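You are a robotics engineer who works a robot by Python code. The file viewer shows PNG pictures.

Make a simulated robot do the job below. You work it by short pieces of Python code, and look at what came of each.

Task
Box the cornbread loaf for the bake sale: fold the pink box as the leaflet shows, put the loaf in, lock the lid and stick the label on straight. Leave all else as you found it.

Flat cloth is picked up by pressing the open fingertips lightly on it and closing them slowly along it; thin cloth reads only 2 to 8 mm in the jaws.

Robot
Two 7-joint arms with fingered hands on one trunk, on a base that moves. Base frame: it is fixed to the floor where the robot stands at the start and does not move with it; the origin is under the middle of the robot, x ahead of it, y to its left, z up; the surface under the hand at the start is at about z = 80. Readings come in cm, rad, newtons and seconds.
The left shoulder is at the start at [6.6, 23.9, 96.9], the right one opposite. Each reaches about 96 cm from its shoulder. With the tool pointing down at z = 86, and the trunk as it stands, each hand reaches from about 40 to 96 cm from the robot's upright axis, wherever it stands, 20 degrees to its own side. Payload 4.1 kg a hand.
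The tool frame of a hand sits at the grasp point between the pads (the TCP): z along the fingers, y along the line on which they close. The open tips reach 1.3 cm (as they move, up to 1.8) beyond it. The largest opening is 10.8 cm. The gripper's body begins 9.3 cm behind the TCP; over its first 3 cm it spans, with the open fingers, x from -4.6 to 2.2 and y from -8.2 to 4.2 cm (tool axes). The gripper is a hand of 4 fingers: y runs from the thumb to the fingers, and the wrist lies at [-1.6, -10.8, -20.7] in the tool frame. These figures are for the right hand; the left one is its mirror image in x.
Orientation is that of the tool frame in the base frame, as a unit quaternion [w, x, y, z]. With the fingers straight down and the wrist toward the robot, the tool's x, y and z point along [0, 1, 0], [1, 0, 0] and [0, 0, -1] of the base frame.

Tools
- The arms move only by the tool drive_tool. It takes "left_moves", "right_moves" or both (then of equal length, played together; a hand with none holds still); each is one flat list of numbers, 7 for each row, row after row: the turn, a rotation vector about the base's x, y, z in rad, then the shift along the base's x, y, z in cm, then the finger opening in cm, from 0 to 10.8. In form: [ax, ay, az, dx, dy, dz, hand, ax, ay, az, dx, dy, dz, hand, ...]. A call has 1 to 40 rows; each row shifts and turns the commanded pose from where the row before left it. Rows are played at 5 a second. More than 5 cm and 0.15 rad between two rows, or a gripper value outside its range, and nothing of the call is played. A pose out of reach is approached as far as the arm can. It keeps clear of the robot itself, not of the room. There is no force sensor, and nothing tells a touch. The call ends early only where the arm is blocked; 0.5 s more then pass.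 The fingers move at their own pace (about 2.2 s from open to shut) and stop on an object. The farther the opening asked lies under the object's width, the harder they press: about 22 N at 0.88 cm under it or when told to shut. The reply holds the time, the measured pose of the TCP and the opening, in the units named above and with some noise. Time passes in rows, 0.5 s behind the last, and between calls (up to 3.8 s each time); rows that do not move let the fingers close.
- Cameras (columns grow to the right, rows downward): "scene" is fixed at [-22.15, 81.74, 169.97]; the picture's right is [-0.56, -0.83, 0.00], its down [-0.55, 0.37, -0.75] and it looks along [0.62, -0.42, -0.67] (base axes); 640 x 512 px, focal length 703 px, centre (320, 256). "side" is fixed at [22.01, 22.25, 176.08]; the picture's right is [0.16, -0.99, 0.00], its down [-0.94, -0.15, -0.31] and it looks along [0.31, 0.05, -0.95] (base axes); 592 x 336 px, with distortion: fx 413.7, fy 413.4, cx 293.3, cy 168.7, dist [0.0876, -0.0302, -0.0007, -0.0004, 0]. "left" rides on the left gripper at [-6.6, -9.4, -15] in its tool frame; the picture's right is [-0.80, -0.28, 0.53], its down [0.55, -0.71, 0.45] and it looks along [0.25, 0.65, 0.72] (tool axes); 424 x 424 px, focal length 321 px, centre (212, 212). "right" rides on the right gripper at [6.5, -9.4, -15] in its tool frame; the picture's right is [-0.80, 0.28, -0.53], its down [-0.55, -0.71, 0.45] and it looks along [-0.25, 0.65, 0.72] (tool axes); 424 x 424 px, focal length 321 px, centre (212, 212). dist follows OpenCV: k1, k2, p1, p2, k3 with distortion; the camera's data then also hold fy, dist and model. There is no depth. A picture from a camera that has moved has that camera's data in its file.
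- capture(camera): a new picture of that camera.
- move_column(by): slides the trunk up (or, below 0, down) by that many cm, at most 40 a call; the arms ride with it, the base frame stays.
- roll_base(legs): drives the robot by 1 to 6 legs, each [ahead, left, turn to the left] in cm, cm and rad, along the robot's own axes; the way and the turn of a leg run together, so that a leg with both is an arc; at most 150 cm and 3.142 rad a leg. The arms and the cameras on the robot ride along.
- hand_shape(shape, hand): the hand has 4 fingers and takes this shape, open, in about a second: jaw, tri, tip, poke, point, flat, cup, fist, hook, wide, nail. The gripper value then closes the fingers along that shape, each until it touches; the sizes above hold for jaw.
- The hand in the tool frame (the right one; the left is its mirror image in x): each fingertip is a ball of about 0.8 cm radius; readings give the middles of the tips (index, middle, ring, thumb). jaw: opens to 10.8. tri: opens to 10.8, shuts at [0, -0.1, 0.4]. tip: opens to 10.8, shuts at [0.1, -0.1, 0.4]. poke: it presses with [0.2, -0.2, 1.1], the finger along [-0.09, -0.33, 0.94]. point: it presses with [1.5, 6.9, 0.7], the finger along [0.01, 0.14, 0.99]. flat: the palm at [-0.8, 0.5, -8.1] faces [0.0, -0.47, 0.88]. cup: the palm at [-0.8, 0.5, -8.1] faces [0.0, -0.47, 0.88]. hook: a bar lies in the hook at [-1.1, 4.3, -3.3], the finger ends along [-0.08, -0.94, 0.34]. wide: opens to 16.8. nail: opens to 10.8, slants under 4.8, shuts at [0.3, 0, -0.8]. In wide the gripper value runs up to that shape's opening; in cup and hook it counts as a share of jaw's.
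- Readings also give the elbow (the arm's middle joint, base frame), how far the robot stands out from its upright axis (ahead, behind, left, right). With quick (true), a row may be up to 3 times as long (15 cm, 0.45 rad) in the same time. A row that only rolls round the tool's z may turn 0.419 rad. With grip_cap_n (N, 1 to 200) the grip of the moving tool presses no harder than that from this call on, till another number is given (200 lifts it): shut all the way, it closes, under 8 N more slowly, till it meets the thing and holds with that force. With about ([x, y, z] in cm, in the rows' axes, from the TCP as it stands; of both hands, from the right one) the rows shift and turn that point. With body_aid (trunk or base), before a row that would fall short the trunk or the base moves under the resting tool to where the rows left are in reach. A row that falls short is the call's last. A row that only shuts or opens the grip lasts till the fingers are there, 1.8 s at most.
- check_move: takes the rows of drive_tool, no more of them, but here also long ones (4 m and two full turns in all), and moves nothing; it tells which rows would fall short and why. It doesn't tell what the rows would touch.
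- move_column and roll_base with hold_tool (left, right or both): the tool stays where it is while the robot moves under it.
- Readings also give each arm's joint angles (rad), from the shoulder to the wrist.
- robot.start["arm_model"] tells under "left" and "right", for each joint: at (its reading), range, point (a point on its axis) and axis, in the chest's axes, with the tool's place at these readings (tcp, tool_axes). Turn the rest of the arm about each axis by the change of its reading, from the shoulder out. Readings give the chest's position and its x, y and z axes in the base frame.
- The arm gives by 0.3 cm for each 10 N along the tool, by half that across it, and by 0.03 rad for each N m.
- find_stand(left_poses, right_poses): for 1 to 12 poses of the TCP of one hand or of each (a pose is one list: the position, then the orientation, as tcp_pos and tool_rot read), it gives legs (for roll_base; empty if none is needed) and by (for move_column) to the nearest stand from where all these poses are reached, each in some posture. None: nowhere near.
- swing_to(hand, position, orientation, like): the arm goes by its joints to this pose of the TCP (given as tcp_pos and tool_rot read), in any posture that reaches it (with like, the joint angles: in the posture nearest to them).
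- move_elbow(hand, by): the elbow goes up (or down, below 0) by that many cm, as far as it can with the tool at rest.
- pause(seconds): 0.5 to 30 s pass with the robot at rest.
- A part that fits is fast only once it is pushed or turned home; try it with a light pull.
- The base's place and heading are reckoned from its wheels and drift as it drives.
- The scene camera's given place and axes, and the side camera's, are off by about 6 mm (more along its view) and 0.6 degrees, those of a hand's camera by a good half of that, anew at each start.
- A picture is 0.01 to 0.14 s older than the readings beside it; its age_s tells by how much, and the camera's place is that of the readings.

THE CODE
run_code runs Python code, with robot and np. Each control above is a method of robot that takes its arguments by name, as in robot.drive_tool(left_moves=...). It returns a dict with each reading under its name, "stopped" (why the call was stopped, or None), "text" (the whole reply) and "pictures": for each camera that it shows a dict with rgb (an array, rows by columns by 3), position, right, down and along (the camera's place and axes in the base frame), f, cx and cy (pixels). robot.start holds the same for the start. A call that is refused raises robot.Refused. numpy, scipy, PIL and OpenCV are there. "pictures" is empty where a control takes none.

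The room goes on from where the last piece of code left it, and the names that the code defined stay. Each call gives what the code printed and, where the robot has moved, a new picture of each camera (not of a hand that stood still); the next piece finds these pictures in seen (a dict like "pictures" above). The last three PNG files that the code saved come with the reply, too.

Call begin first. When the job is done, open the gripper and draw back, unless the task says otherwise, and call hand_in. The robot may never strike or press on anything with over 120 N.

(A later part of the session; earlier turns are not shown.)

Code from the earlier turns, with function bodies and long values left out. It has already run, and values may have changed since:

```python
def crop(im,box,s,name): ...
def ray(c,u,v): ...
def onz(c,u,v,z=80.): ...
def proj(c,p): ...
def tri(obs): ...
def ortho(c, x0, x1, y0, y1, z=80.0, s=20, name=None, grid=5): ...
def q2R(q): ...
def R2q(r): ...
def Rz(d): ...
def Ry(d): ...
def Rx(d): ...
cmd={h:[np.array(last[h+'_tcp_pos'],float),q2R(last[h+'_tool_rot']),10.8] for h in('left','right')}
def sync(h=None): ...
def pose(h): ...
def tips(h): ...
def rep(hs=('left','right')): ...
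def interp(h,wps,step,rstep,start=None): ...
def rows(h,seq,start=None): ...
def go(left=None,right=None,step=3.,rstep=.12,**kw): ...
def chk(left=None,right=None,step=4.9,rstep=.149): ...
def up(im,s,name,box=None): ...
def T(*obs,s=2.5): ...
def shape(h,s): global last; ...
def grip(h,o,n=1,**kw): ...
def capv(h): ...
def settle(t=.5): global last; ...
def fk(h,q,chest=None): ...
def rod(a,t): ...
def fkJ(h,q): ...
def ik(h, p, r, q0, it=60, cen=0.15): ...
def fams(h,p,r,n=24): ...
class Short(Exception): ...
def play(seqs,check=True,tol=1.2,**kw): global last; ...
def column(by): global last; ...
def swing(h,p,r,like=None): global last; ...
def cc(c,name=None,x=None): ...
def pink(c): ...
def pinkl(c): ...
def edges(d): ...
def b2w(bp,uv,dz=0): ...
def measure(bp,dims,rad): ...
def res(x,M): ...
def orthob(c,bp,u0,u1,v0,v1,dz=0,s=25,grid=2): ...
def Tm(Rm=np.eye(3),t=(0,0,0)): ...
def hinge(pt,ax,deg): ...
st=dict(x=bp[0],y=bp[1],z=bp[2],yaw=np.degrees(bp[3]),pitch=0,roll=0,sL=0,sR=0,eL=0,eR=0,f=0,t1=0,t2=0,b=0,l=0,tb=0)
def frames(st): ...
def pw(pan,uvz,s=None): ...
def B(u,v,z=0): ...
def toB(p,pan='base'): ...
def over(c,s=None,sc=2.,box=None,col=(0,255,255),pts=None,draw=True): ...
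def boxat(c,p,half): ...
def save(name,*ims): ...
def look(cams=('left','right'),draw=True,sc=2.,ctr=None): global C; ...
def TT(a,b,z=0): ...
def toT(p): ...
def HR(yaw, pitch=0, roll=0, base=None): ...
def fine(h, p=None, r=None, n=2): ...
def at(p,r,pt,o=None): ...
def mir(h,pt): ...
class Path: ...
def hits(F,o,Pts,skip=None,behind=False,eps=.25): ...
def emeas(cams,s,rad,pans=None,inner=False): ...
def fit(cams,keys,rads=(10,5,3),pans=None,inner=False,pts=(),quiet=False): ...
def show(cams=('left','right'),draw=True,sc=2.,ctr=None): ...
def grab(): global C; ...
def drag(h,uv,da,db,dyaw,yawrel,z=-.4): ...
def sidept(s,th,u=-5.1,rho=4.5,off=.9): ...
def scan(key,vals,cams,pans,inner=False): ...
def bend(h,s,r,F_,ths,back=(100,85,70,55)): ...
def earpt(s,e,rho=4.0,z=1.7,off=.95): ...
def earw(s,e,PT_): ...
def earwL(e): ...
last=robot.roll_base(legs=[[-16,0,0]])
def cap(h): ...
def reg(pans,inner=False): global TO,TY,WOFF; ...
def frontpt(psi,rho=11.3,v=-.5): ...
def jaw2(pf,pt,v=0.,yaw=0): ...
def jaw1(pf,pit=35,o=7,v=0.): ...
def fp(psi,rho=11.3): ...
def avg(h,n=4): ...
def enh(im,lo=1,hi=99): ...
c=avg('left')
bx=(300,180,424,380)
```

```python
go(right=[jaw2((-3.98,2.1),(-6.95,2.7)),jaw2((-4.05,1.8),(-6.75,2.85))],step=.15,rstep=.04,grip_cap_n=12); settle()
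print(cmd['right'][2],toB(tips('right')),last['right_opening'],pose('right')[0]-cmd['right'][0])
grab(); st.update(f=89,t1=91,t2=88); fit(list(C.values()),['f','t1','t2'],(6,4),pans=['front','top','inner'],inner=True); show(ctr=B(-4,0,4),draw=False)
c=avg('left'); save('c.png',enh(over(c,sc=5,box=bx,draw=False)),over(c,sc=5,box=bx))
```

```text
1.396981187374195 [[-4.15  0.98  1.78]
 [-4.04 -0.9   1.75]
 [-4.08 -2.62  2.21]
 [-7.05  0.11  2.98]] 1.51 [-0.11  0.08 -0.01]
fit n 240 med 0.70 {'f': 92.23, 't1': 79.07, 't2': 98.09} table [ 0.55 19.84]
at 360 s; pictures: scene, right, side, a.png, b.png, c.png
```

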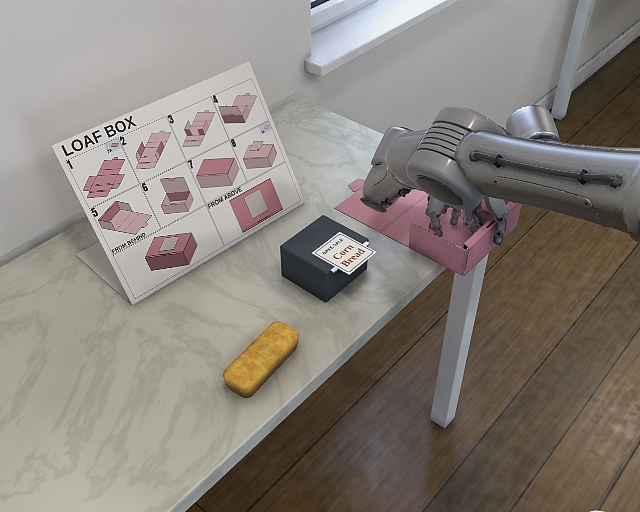

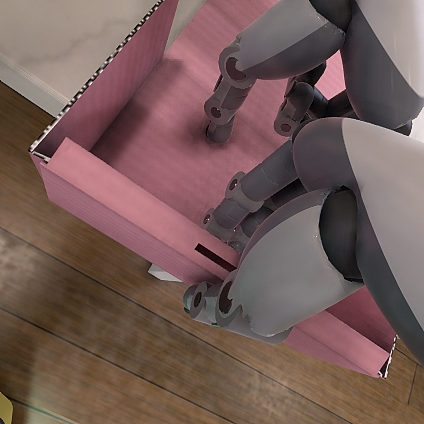

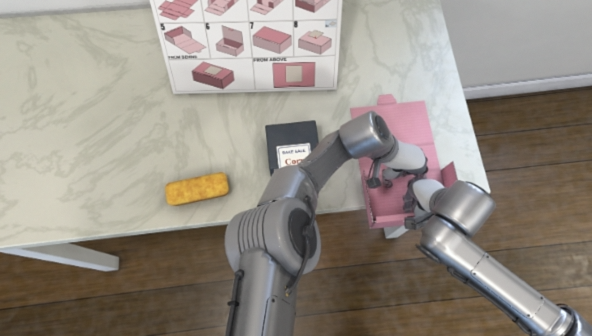

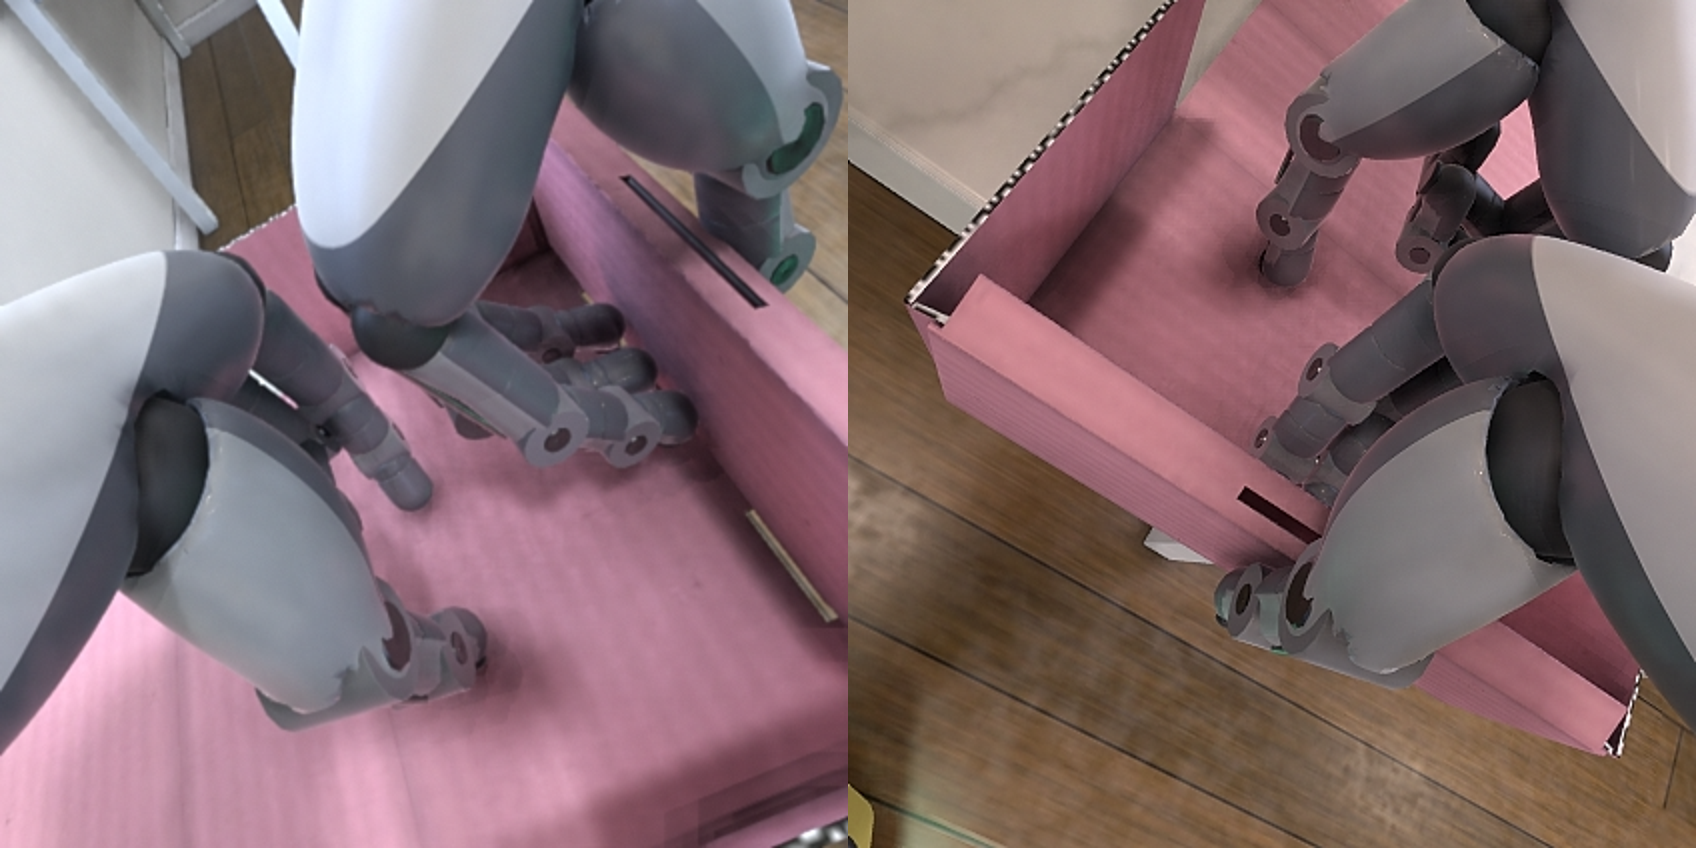

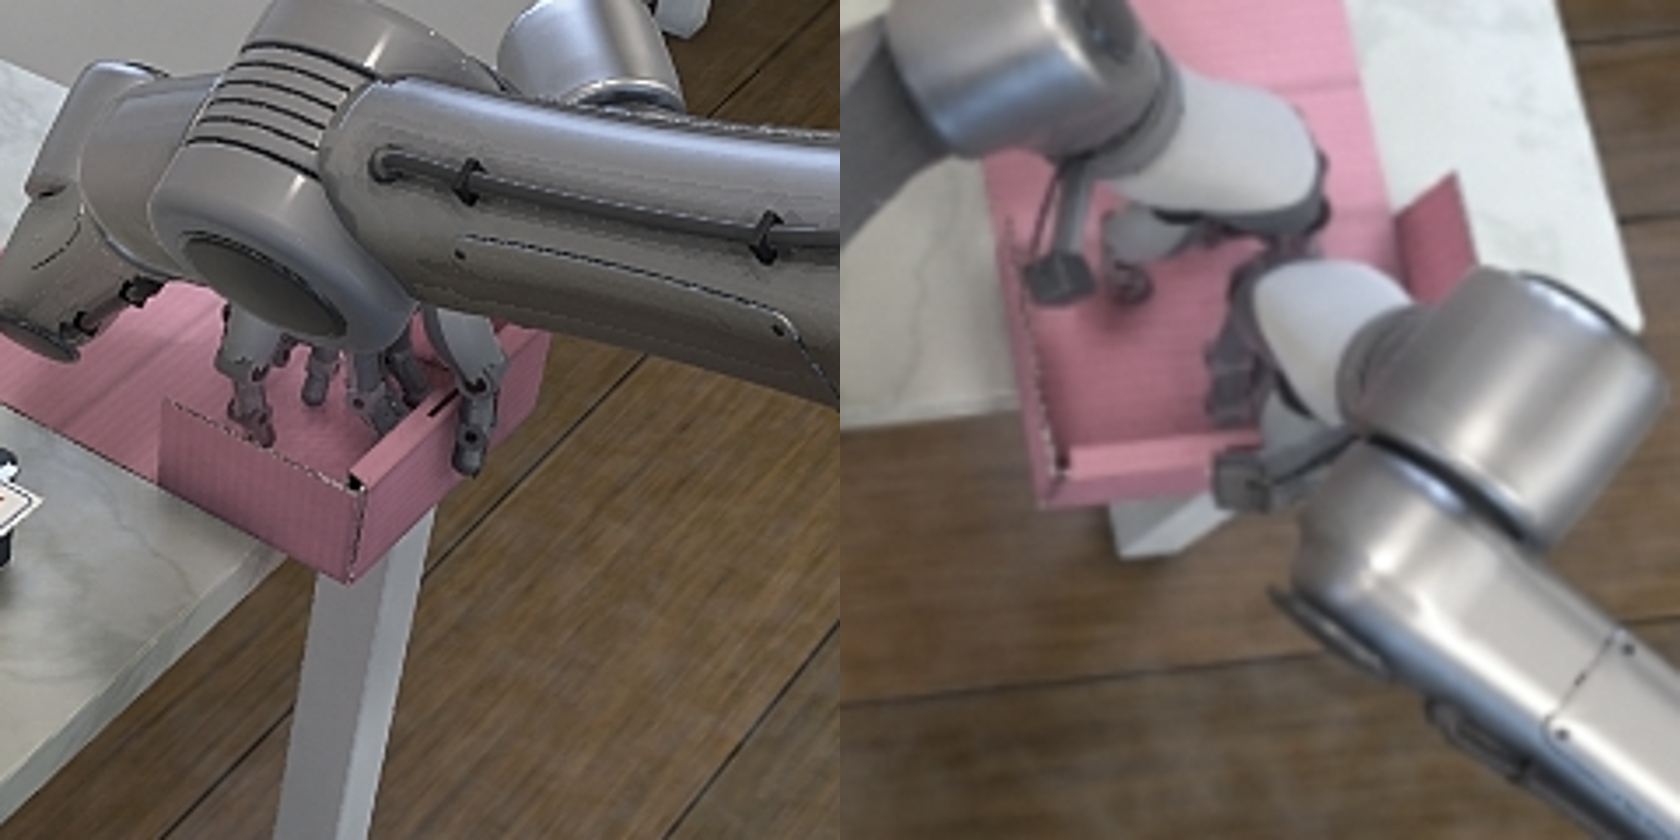

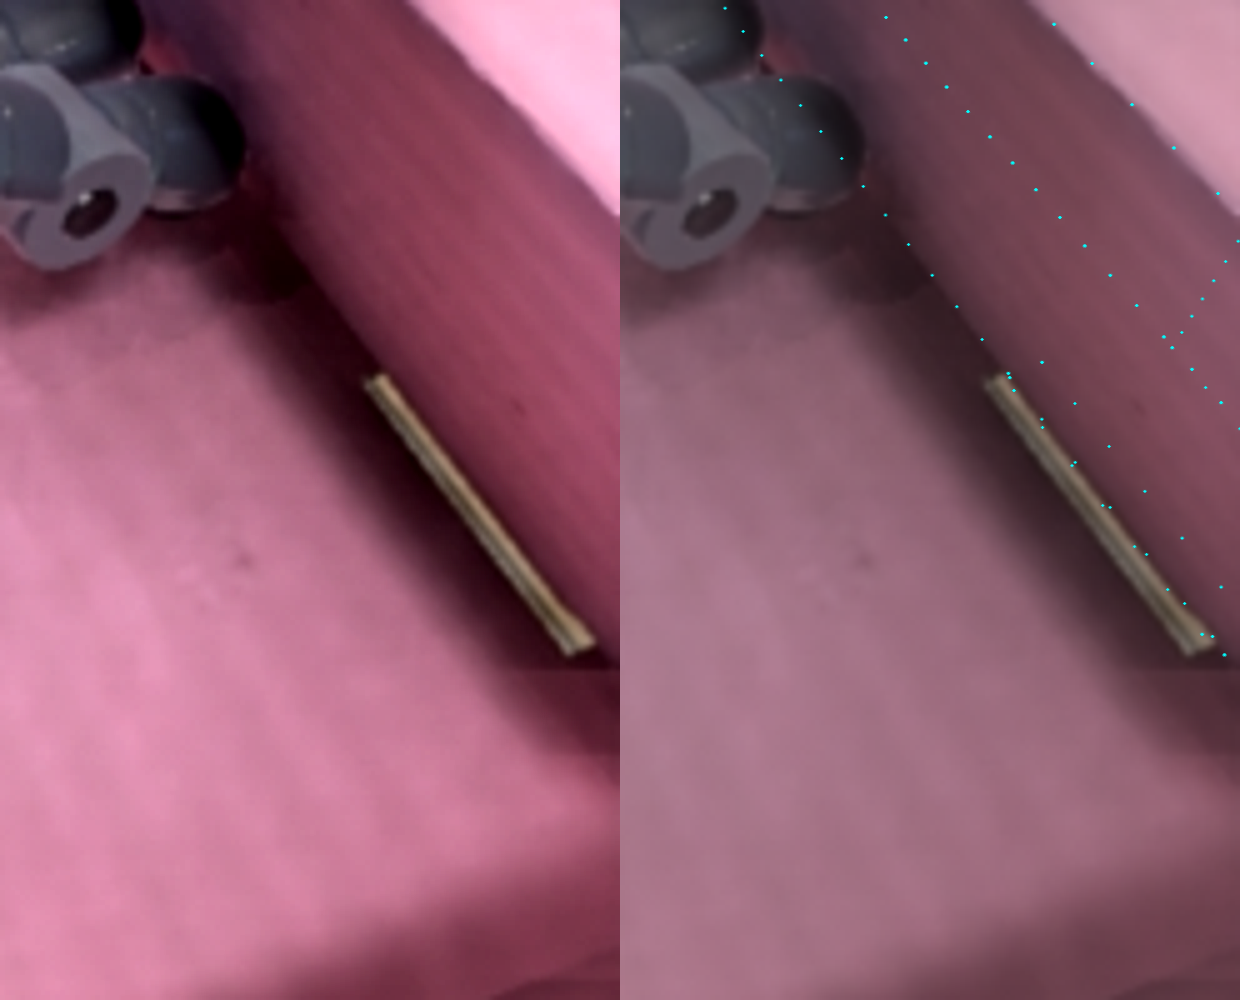

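```python
p,r,o=cmd['right']; d=Rz(st['yaw']).apply([-.05,0,-.4])
go(right=[(p+d,r,o)],step=.1); settle()
print(cmd['right'][2],toB(tips('right')),last['right_opening'],pose('right')[0]-cmd['right'][0])
grab(); fit(list(C.values()),['f','t1','t2'],(6,4),pans=['front','top','inner'],inner=True); fit(list(C.values()),['sL','sR'],(6,4),pans=['sideL','sideR'],inner=True); show(ctr=B(-4,0,4),draw=False)
c=avg('left'); save('c.png',enh(over(c,sc=5,box=bx,draw=False)),over(c,sc=5,box=bx))
```

```text
1.396981187374195 [[-4.17  1.04  1.61]
 [-4.03 -0.89  1.47]
 [-3.81 -2.7   1.8 ]
 [-6.96  0.13  2.7 ]] 1.43 [0.02 0.14 0.1 ]
fit n 237 med 0.61 {'f': 91.01, 't1': 84.09, 't2': 94.43} table [ 0.55 19.84]
fit n 116 med 0.63 {'sL': 85.34, 'sR': 87.2} table [ 0.55 19.84]
at 362 s; pictures: scene, side, a.png, b.png, c.png
```

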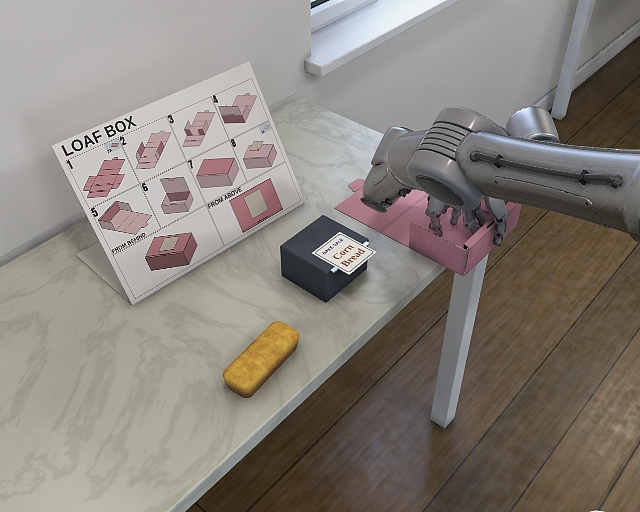

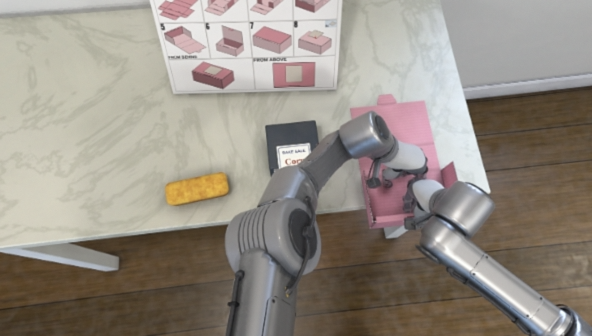

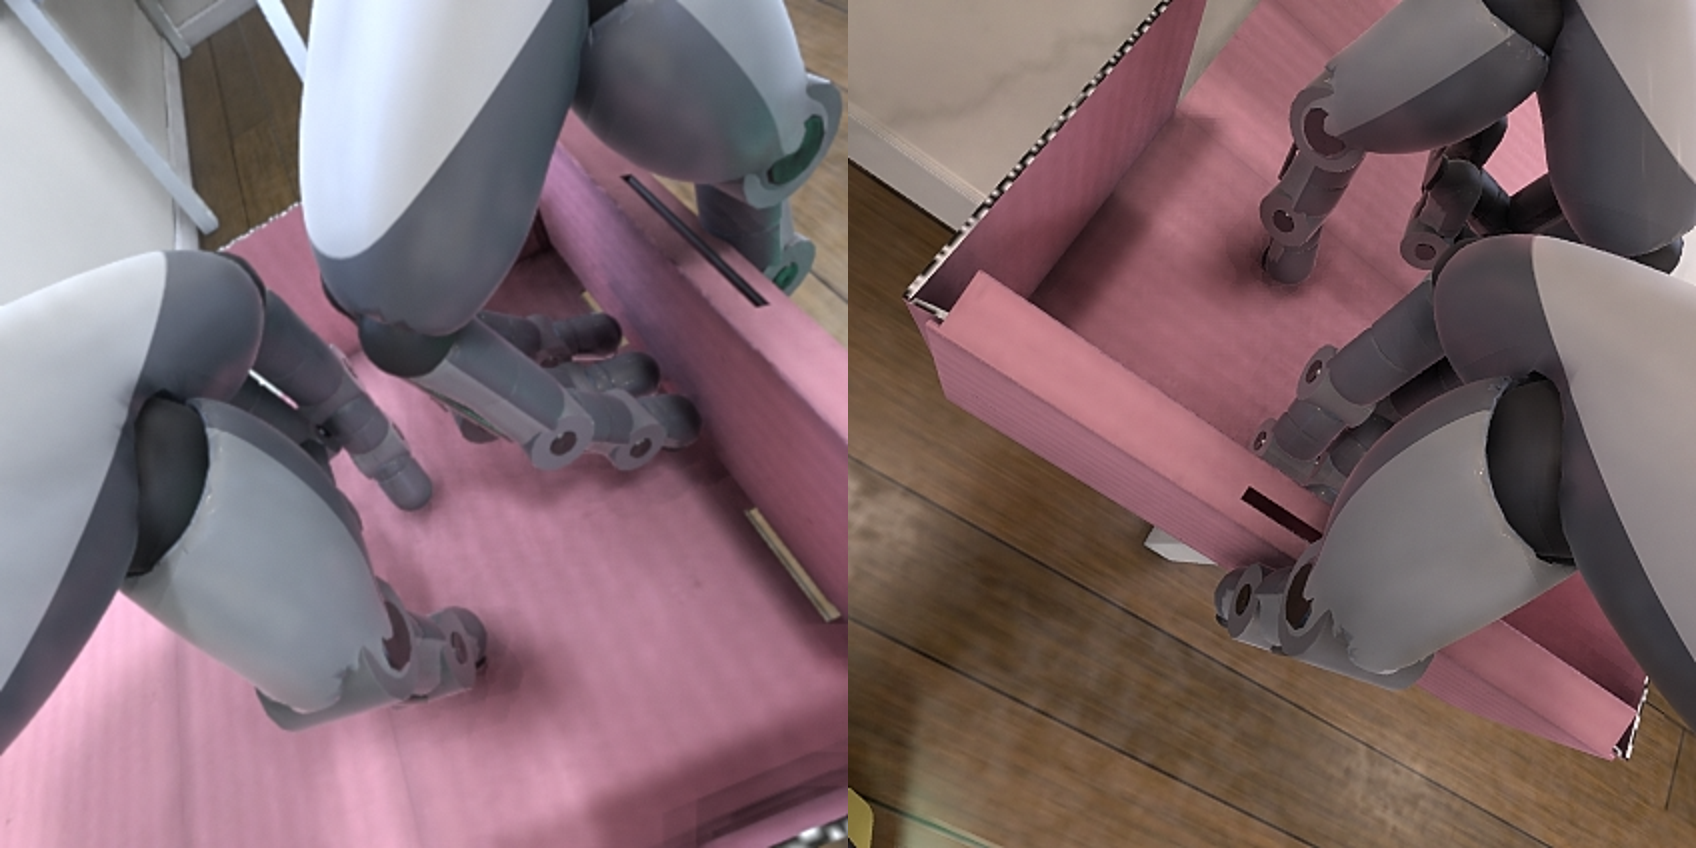

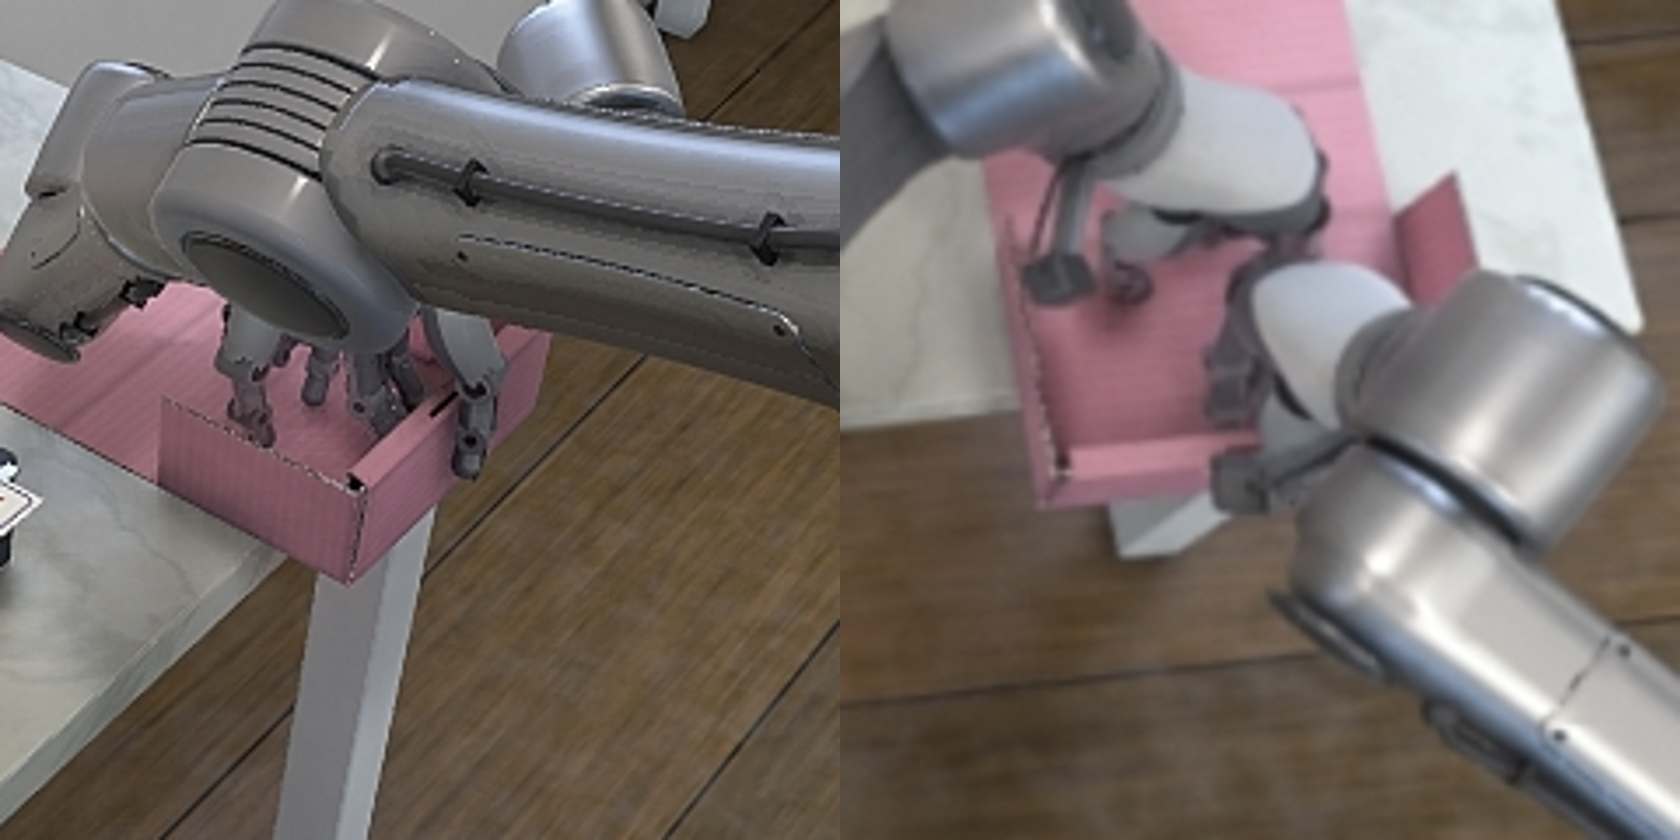

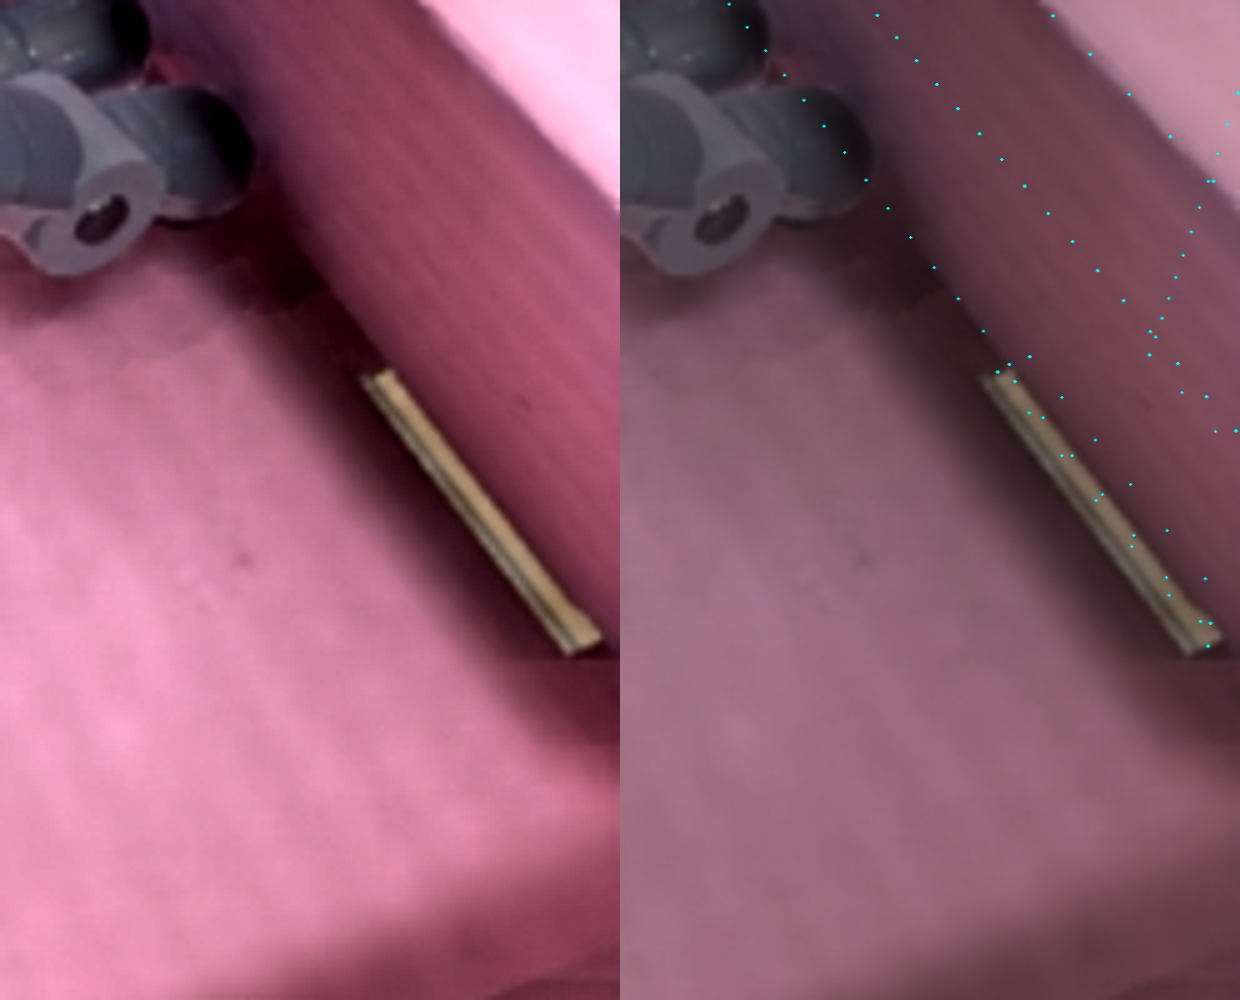

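```python
p,r,o=cmd['right']; d=r.apply([0,.17,0])
go(right=[(p+d,r,o+.36)],step=.1); settle()
print(cmd['right'][2],toB(tips('right')),last['right_opening'],pose('right')[0]-cmd['right'][0])
c1=avg('left')
p,r,o=cmd['right']
go(right=[(p+d,r,o+.36)],step=.1); settle()
print(cmd['right'][2],toB(tips('right')),last['right_opening'],pose('right')[0]-cmd['right'][0])
grab(); fit(list(C.values()),['f','t1','t2'],(6,4),pans=['front','top','inner'],inner=True); fit(list(C.values()),['sL','sR'],(6,4),pans=['sideL','sideR'],inner=True); show(ctr=B(-4,0,4),draw=False)
c=avg('left'); save('c.png',enh(over(c1,sc=5,box=bx,draw=False)),enh(over(c,sc=5,box=bx,draw=False)))
```

```text
1.756981187374195 [[-3.81  0.81  1.21]
 [-3.83 -1.09  1.31]
 [-3.57 -2.86  1.57]
 [-6.92 -0.19  2.47]] 1.66 [ 0.12 -0.09 -0.06]
2.116981187374195 [[-3.65  0.89  1.07]
 [-3.64 -0.97  1.12]
 [-3.33 -2.8   1.36]
 [-7.04 -0.06  2.42]] 2.12 [-0.08  0.01 -0.08]
fit n 220 med 0.37 {'f': 92.09, 't1': 76.56, 't2': 270.03} table [ 0.55 19.84]
fit n 109 med 0.50 {'sL': 85.44, 'sR': 87.02} table [ 0.55 19.84]
at 364 s; pictures: scene, right, side, a.png, b.png, c.png
```

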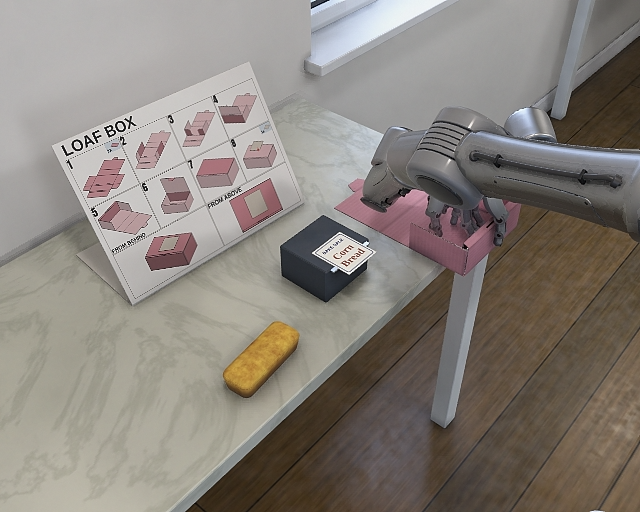

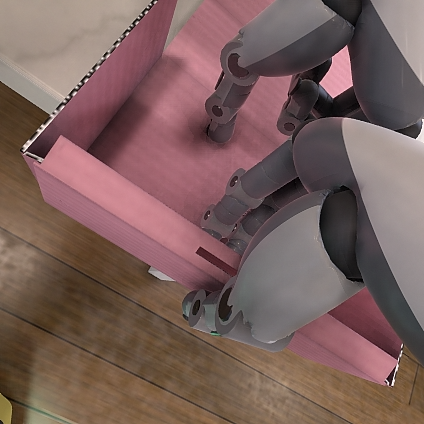

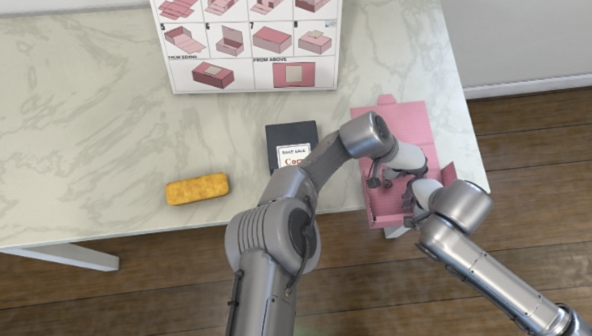

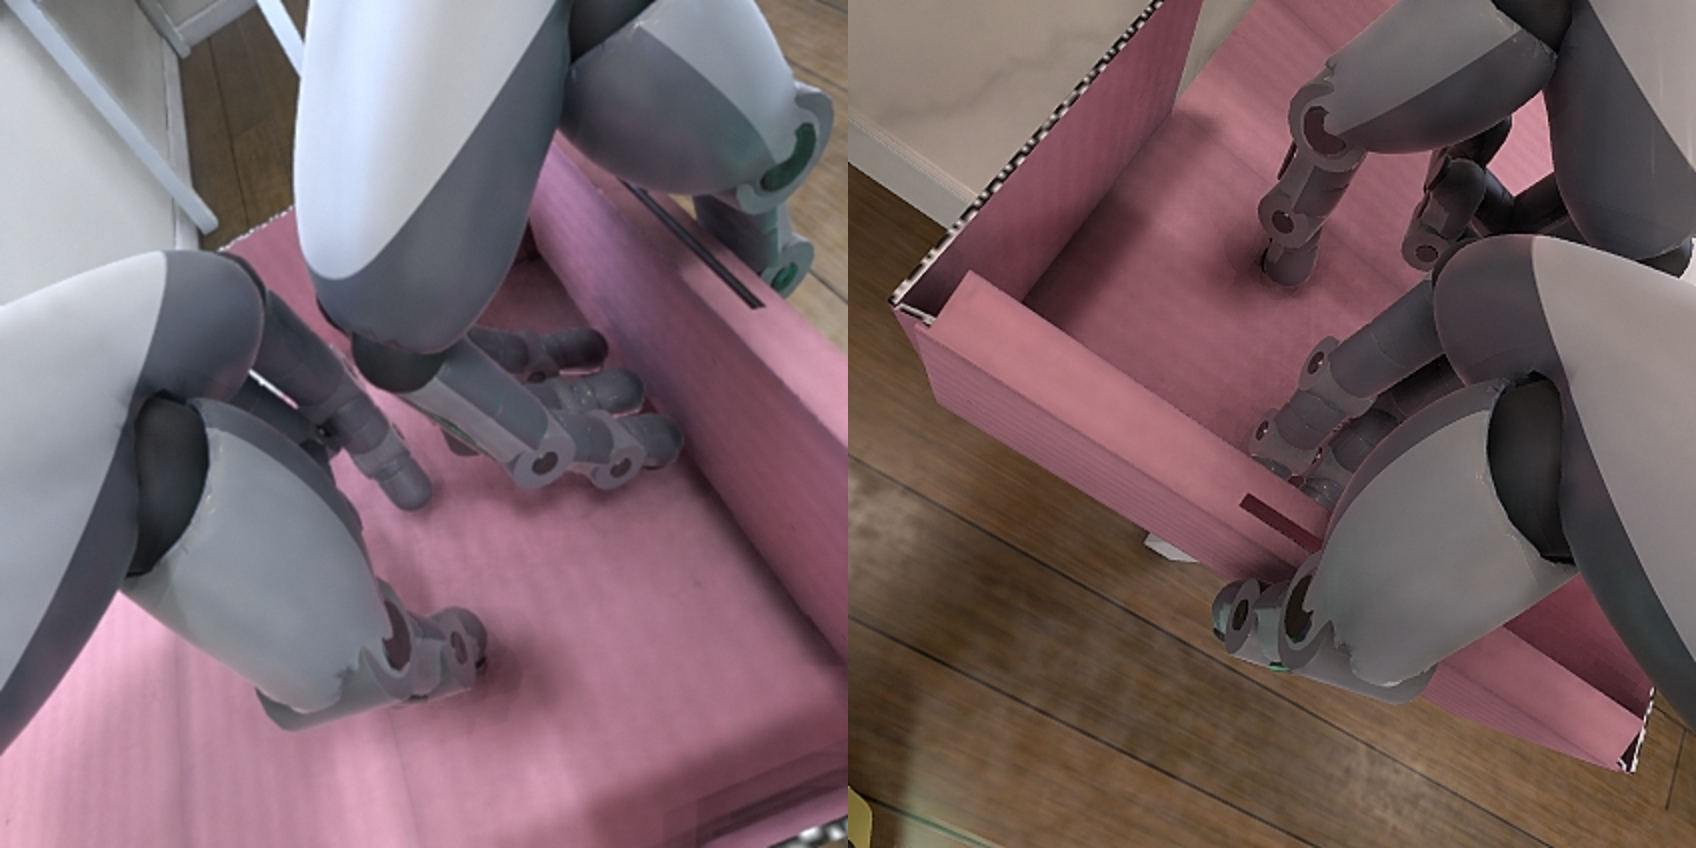

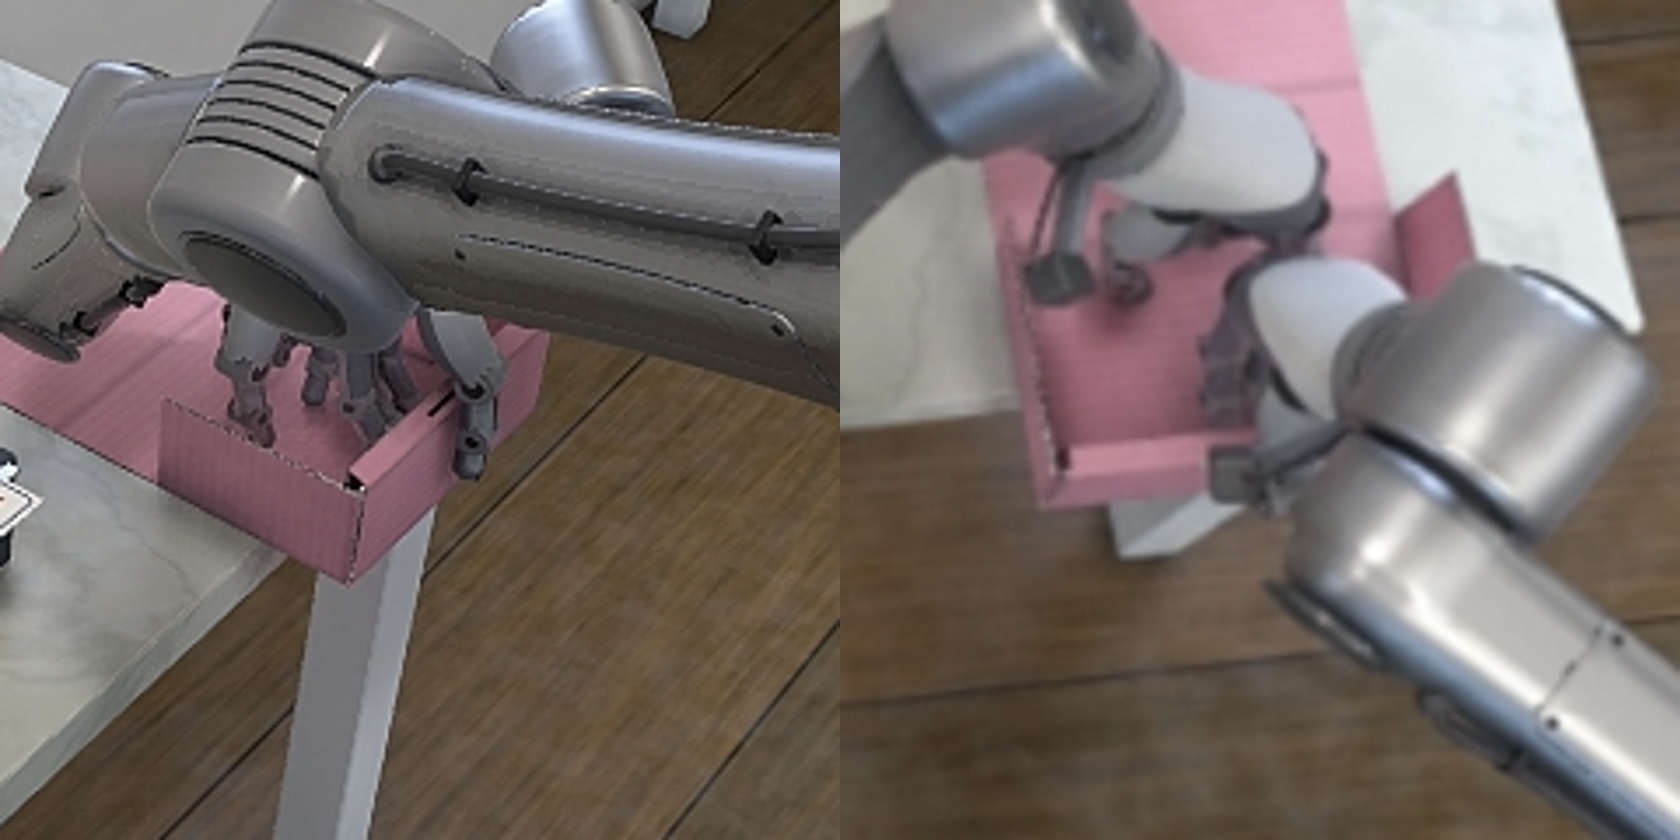

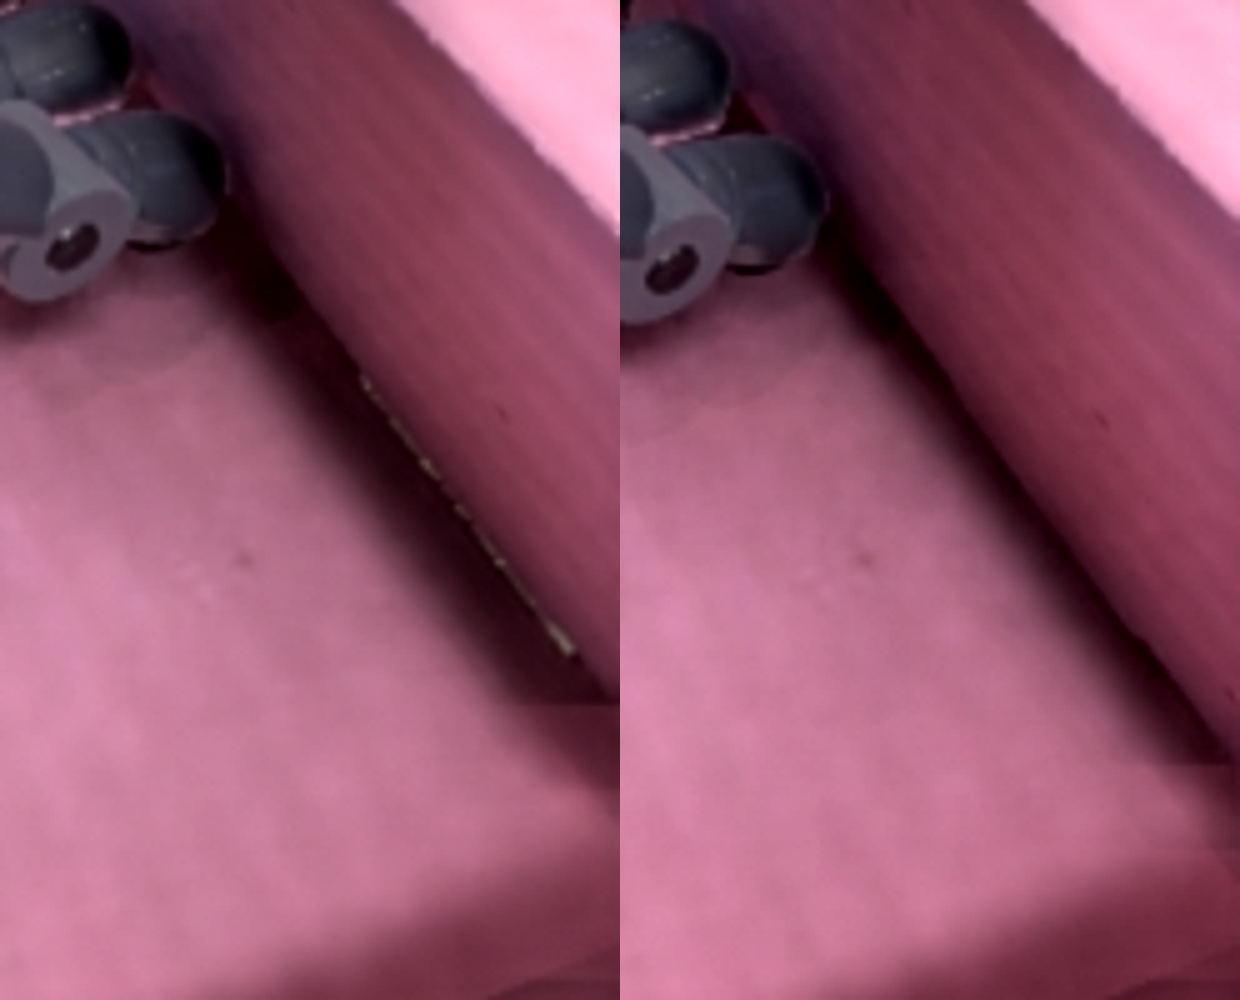

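```python
rep(); print(cmd['right'][2],cmd['left'][2],last['t'])
st.update(f=92,t1=80,t2=93)
Cl,Cr=avg('left'),avg('right')
bl=(290,70,410,190); br=(170,215,260,305)
save('a.png',over(Cl,sc=7,box=bl,draw=False),over(Cr,sc=9,box=br,draw=False))
save('b.png',over(Cr,sc=8,box=(5,100,105,220),draw=False),over(Cr,sc=8,box=(340,320,424,410),draw=False))
print(toB(Cl['position']),toB(Cr['position']))
```

```text
left pos [53.64  1.99 81.41] err [ 0.07 -0.03  0.46] rerr [ 0.32  0.   -0.17] open 3.9 j [ 1.3   0.36 -2.2   0.72  0.08  0.72  1.59]
right pos [45.62 -1.25 82.22] err [-0.08  0.01 -0.08] rerr [ 0.2  -0.5  -0.04] open 2.12 j [ 0.73  0.26 -0.92  1.48  0.53 -1.47  0.78]
2.116981187374195 4 364.5
[-0.27 10.29 17.37] [-8.61  6.43 19.27]
at 364 s; pictures: a.png, b.png
```

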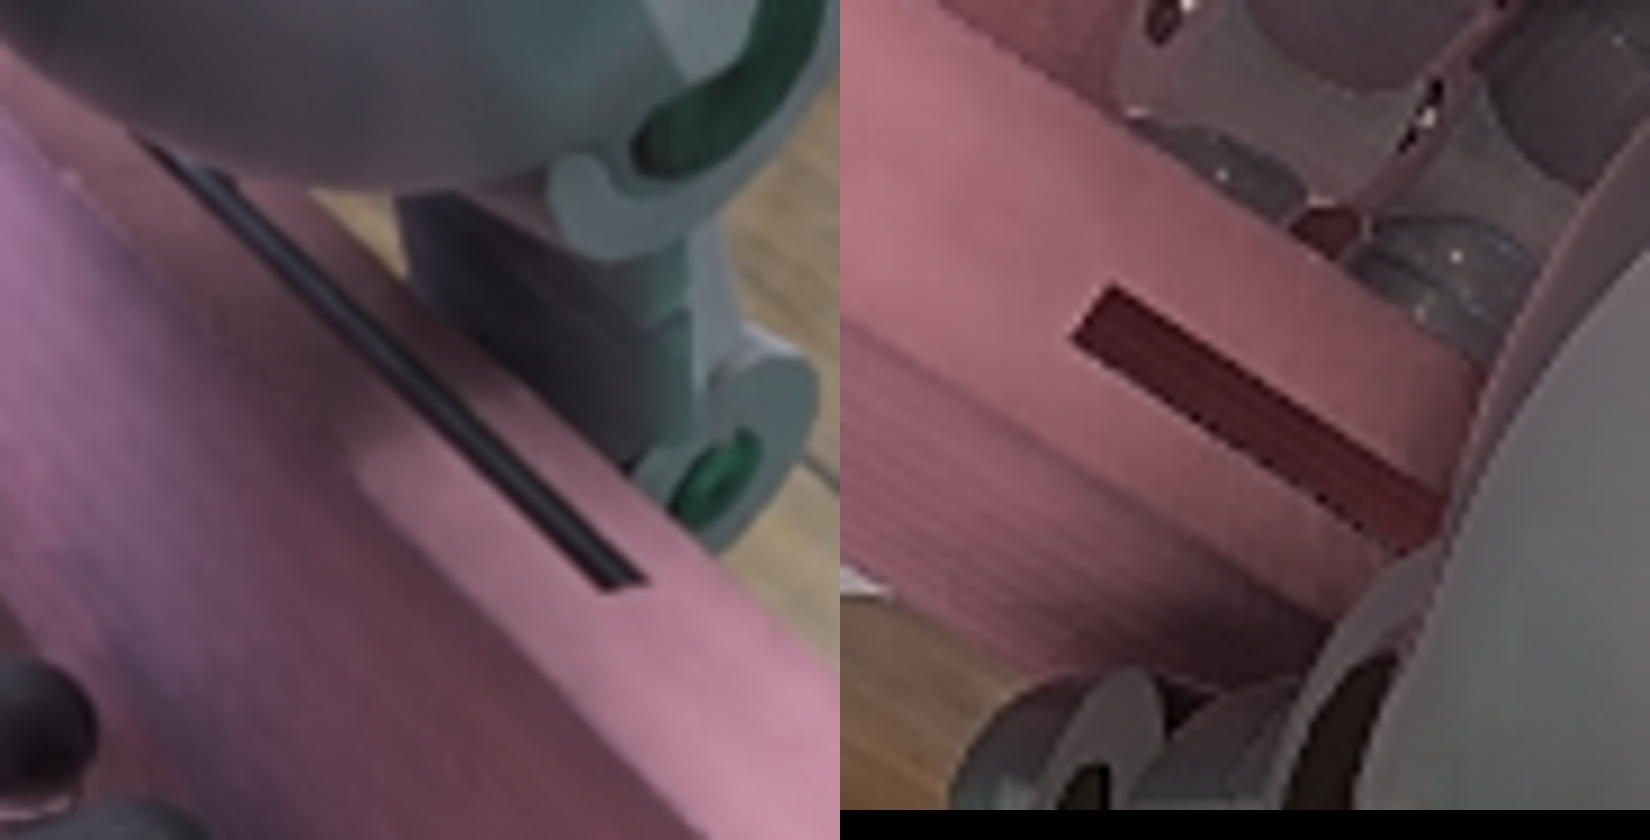

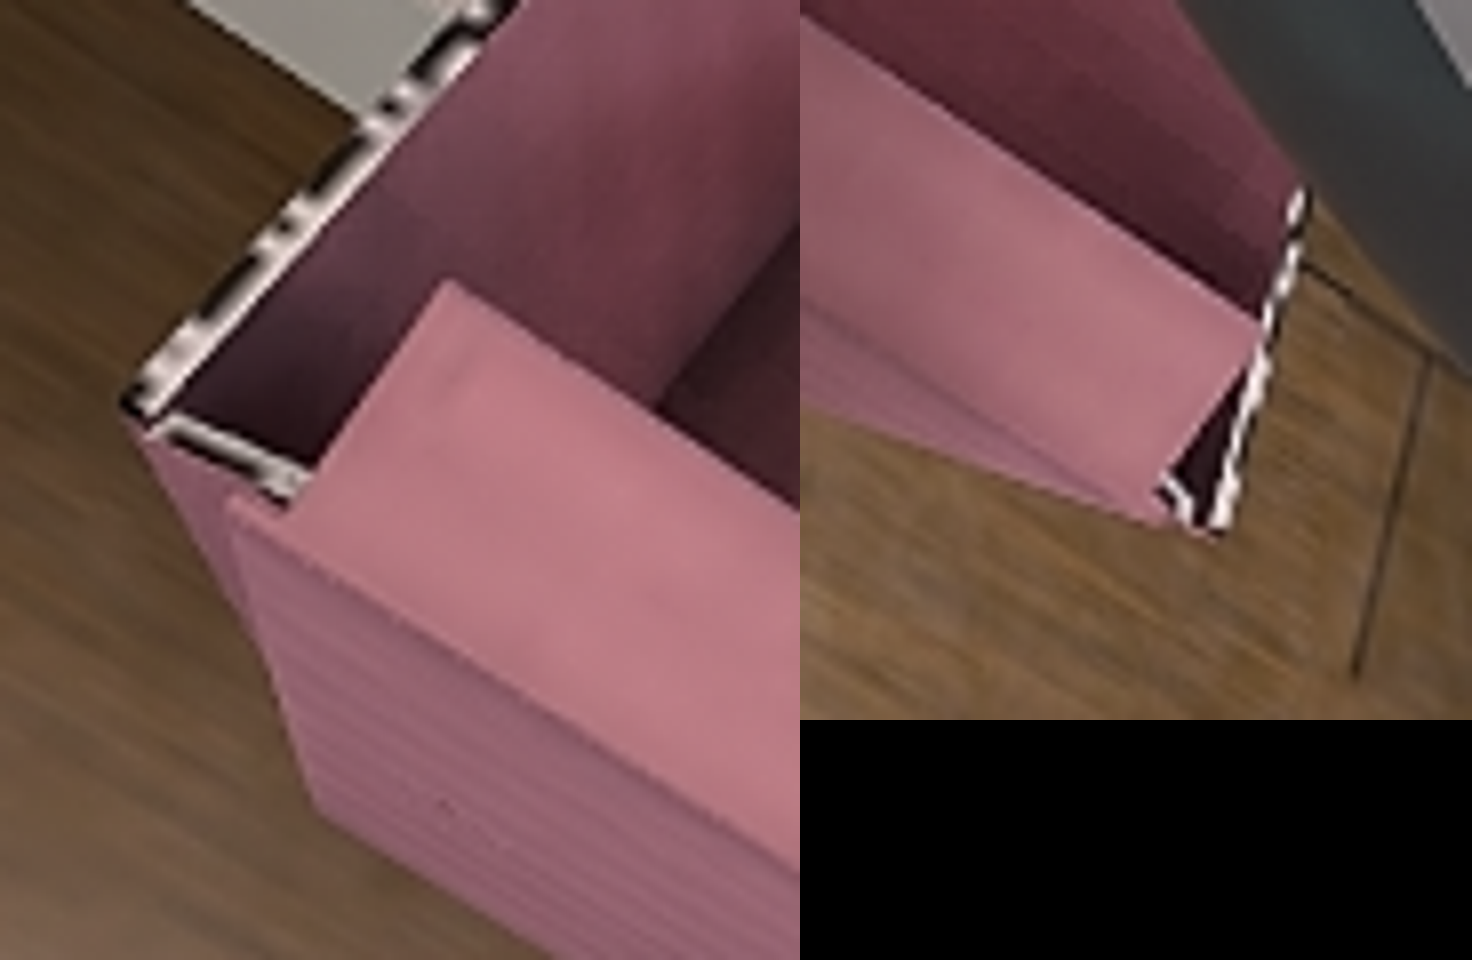

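```python
for a,b in (((603,591),(272,285)),((652,584),(231,338))):
    p,e=tri([(Cl,290+a[0]/7,70+a[1]/7),(Cr,170+b[0]/9,215+b[1]/9)]); print(toB(p),e)
p,r,o=cmd['right']
go(right=[(p-r.apply([0,.26,0])+[0,0,.25],r,1.6)],step=.12); settle()
print(toB(tips('right')),last['right_opening'])
c1=avg('left',2)
go(left=[(cmd['left'][0]+[0,0,1.5],None)],step=.3)
c2=avg('left',2)
save('c.png',enh(over(c1,sc=4,box=(280,150,424,380),draw=False)),enh(over(c2,sc=4,box=(280,150,424,380),draw=False)))
go(left=[(cmd['left'][0]+[0,0,9],None),(B(6,10,14),HR(-90,0))])
grab(); fit(list(C.values()),['x','y','yaw'],(6,4),pans=['back','lid','tab']); fit(list(C.values()),['f','sL','sR'],(8,4),pans=['front','top','sideL','sideR'],inner=True); show(draw=False); rep()
```

```text
[-5.31  2.66  6.81] [0.05, 0.05]
[-5.59  2.67  6.67] [0.05, 0.05]
[[-4.16  1.02  1.61]
 [-4.04 -0.81  1.55]
 [-4.19 -2.56  2.04]
 [-6.86  0.18  2.83]] 1.85
fit n 199 med 0.41 {'x': 51.29, 'y': 0.36, 'yaw': 15.23} table [ 1.37 19.87]
fit n 374 med 0.65 {'f': 86.98, 'sL': 85.47, 'sR': 86.86} table [ 1.37 19.87]
left pos [53.63 11.19 94.13] err [ 0.05 -0.16 -0.04] rerr [ 0.31  0.27 -0.44] open 4.05 j [ 1.54  0.76 -2.16  1.28 -0.12  0.49  1.6 ]
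right pos [45.51 -1.14 82.59] err [ 0.05  0.18 -0.05] rerr [-0.17 -0.39 -0.14] open 1.42 j [ 0.73  0.27 -0.92  1.5   0.54 -1.49  0.79]
at 371 s; pictures: scene, right, left, side, c.png, a.png, b.png
```

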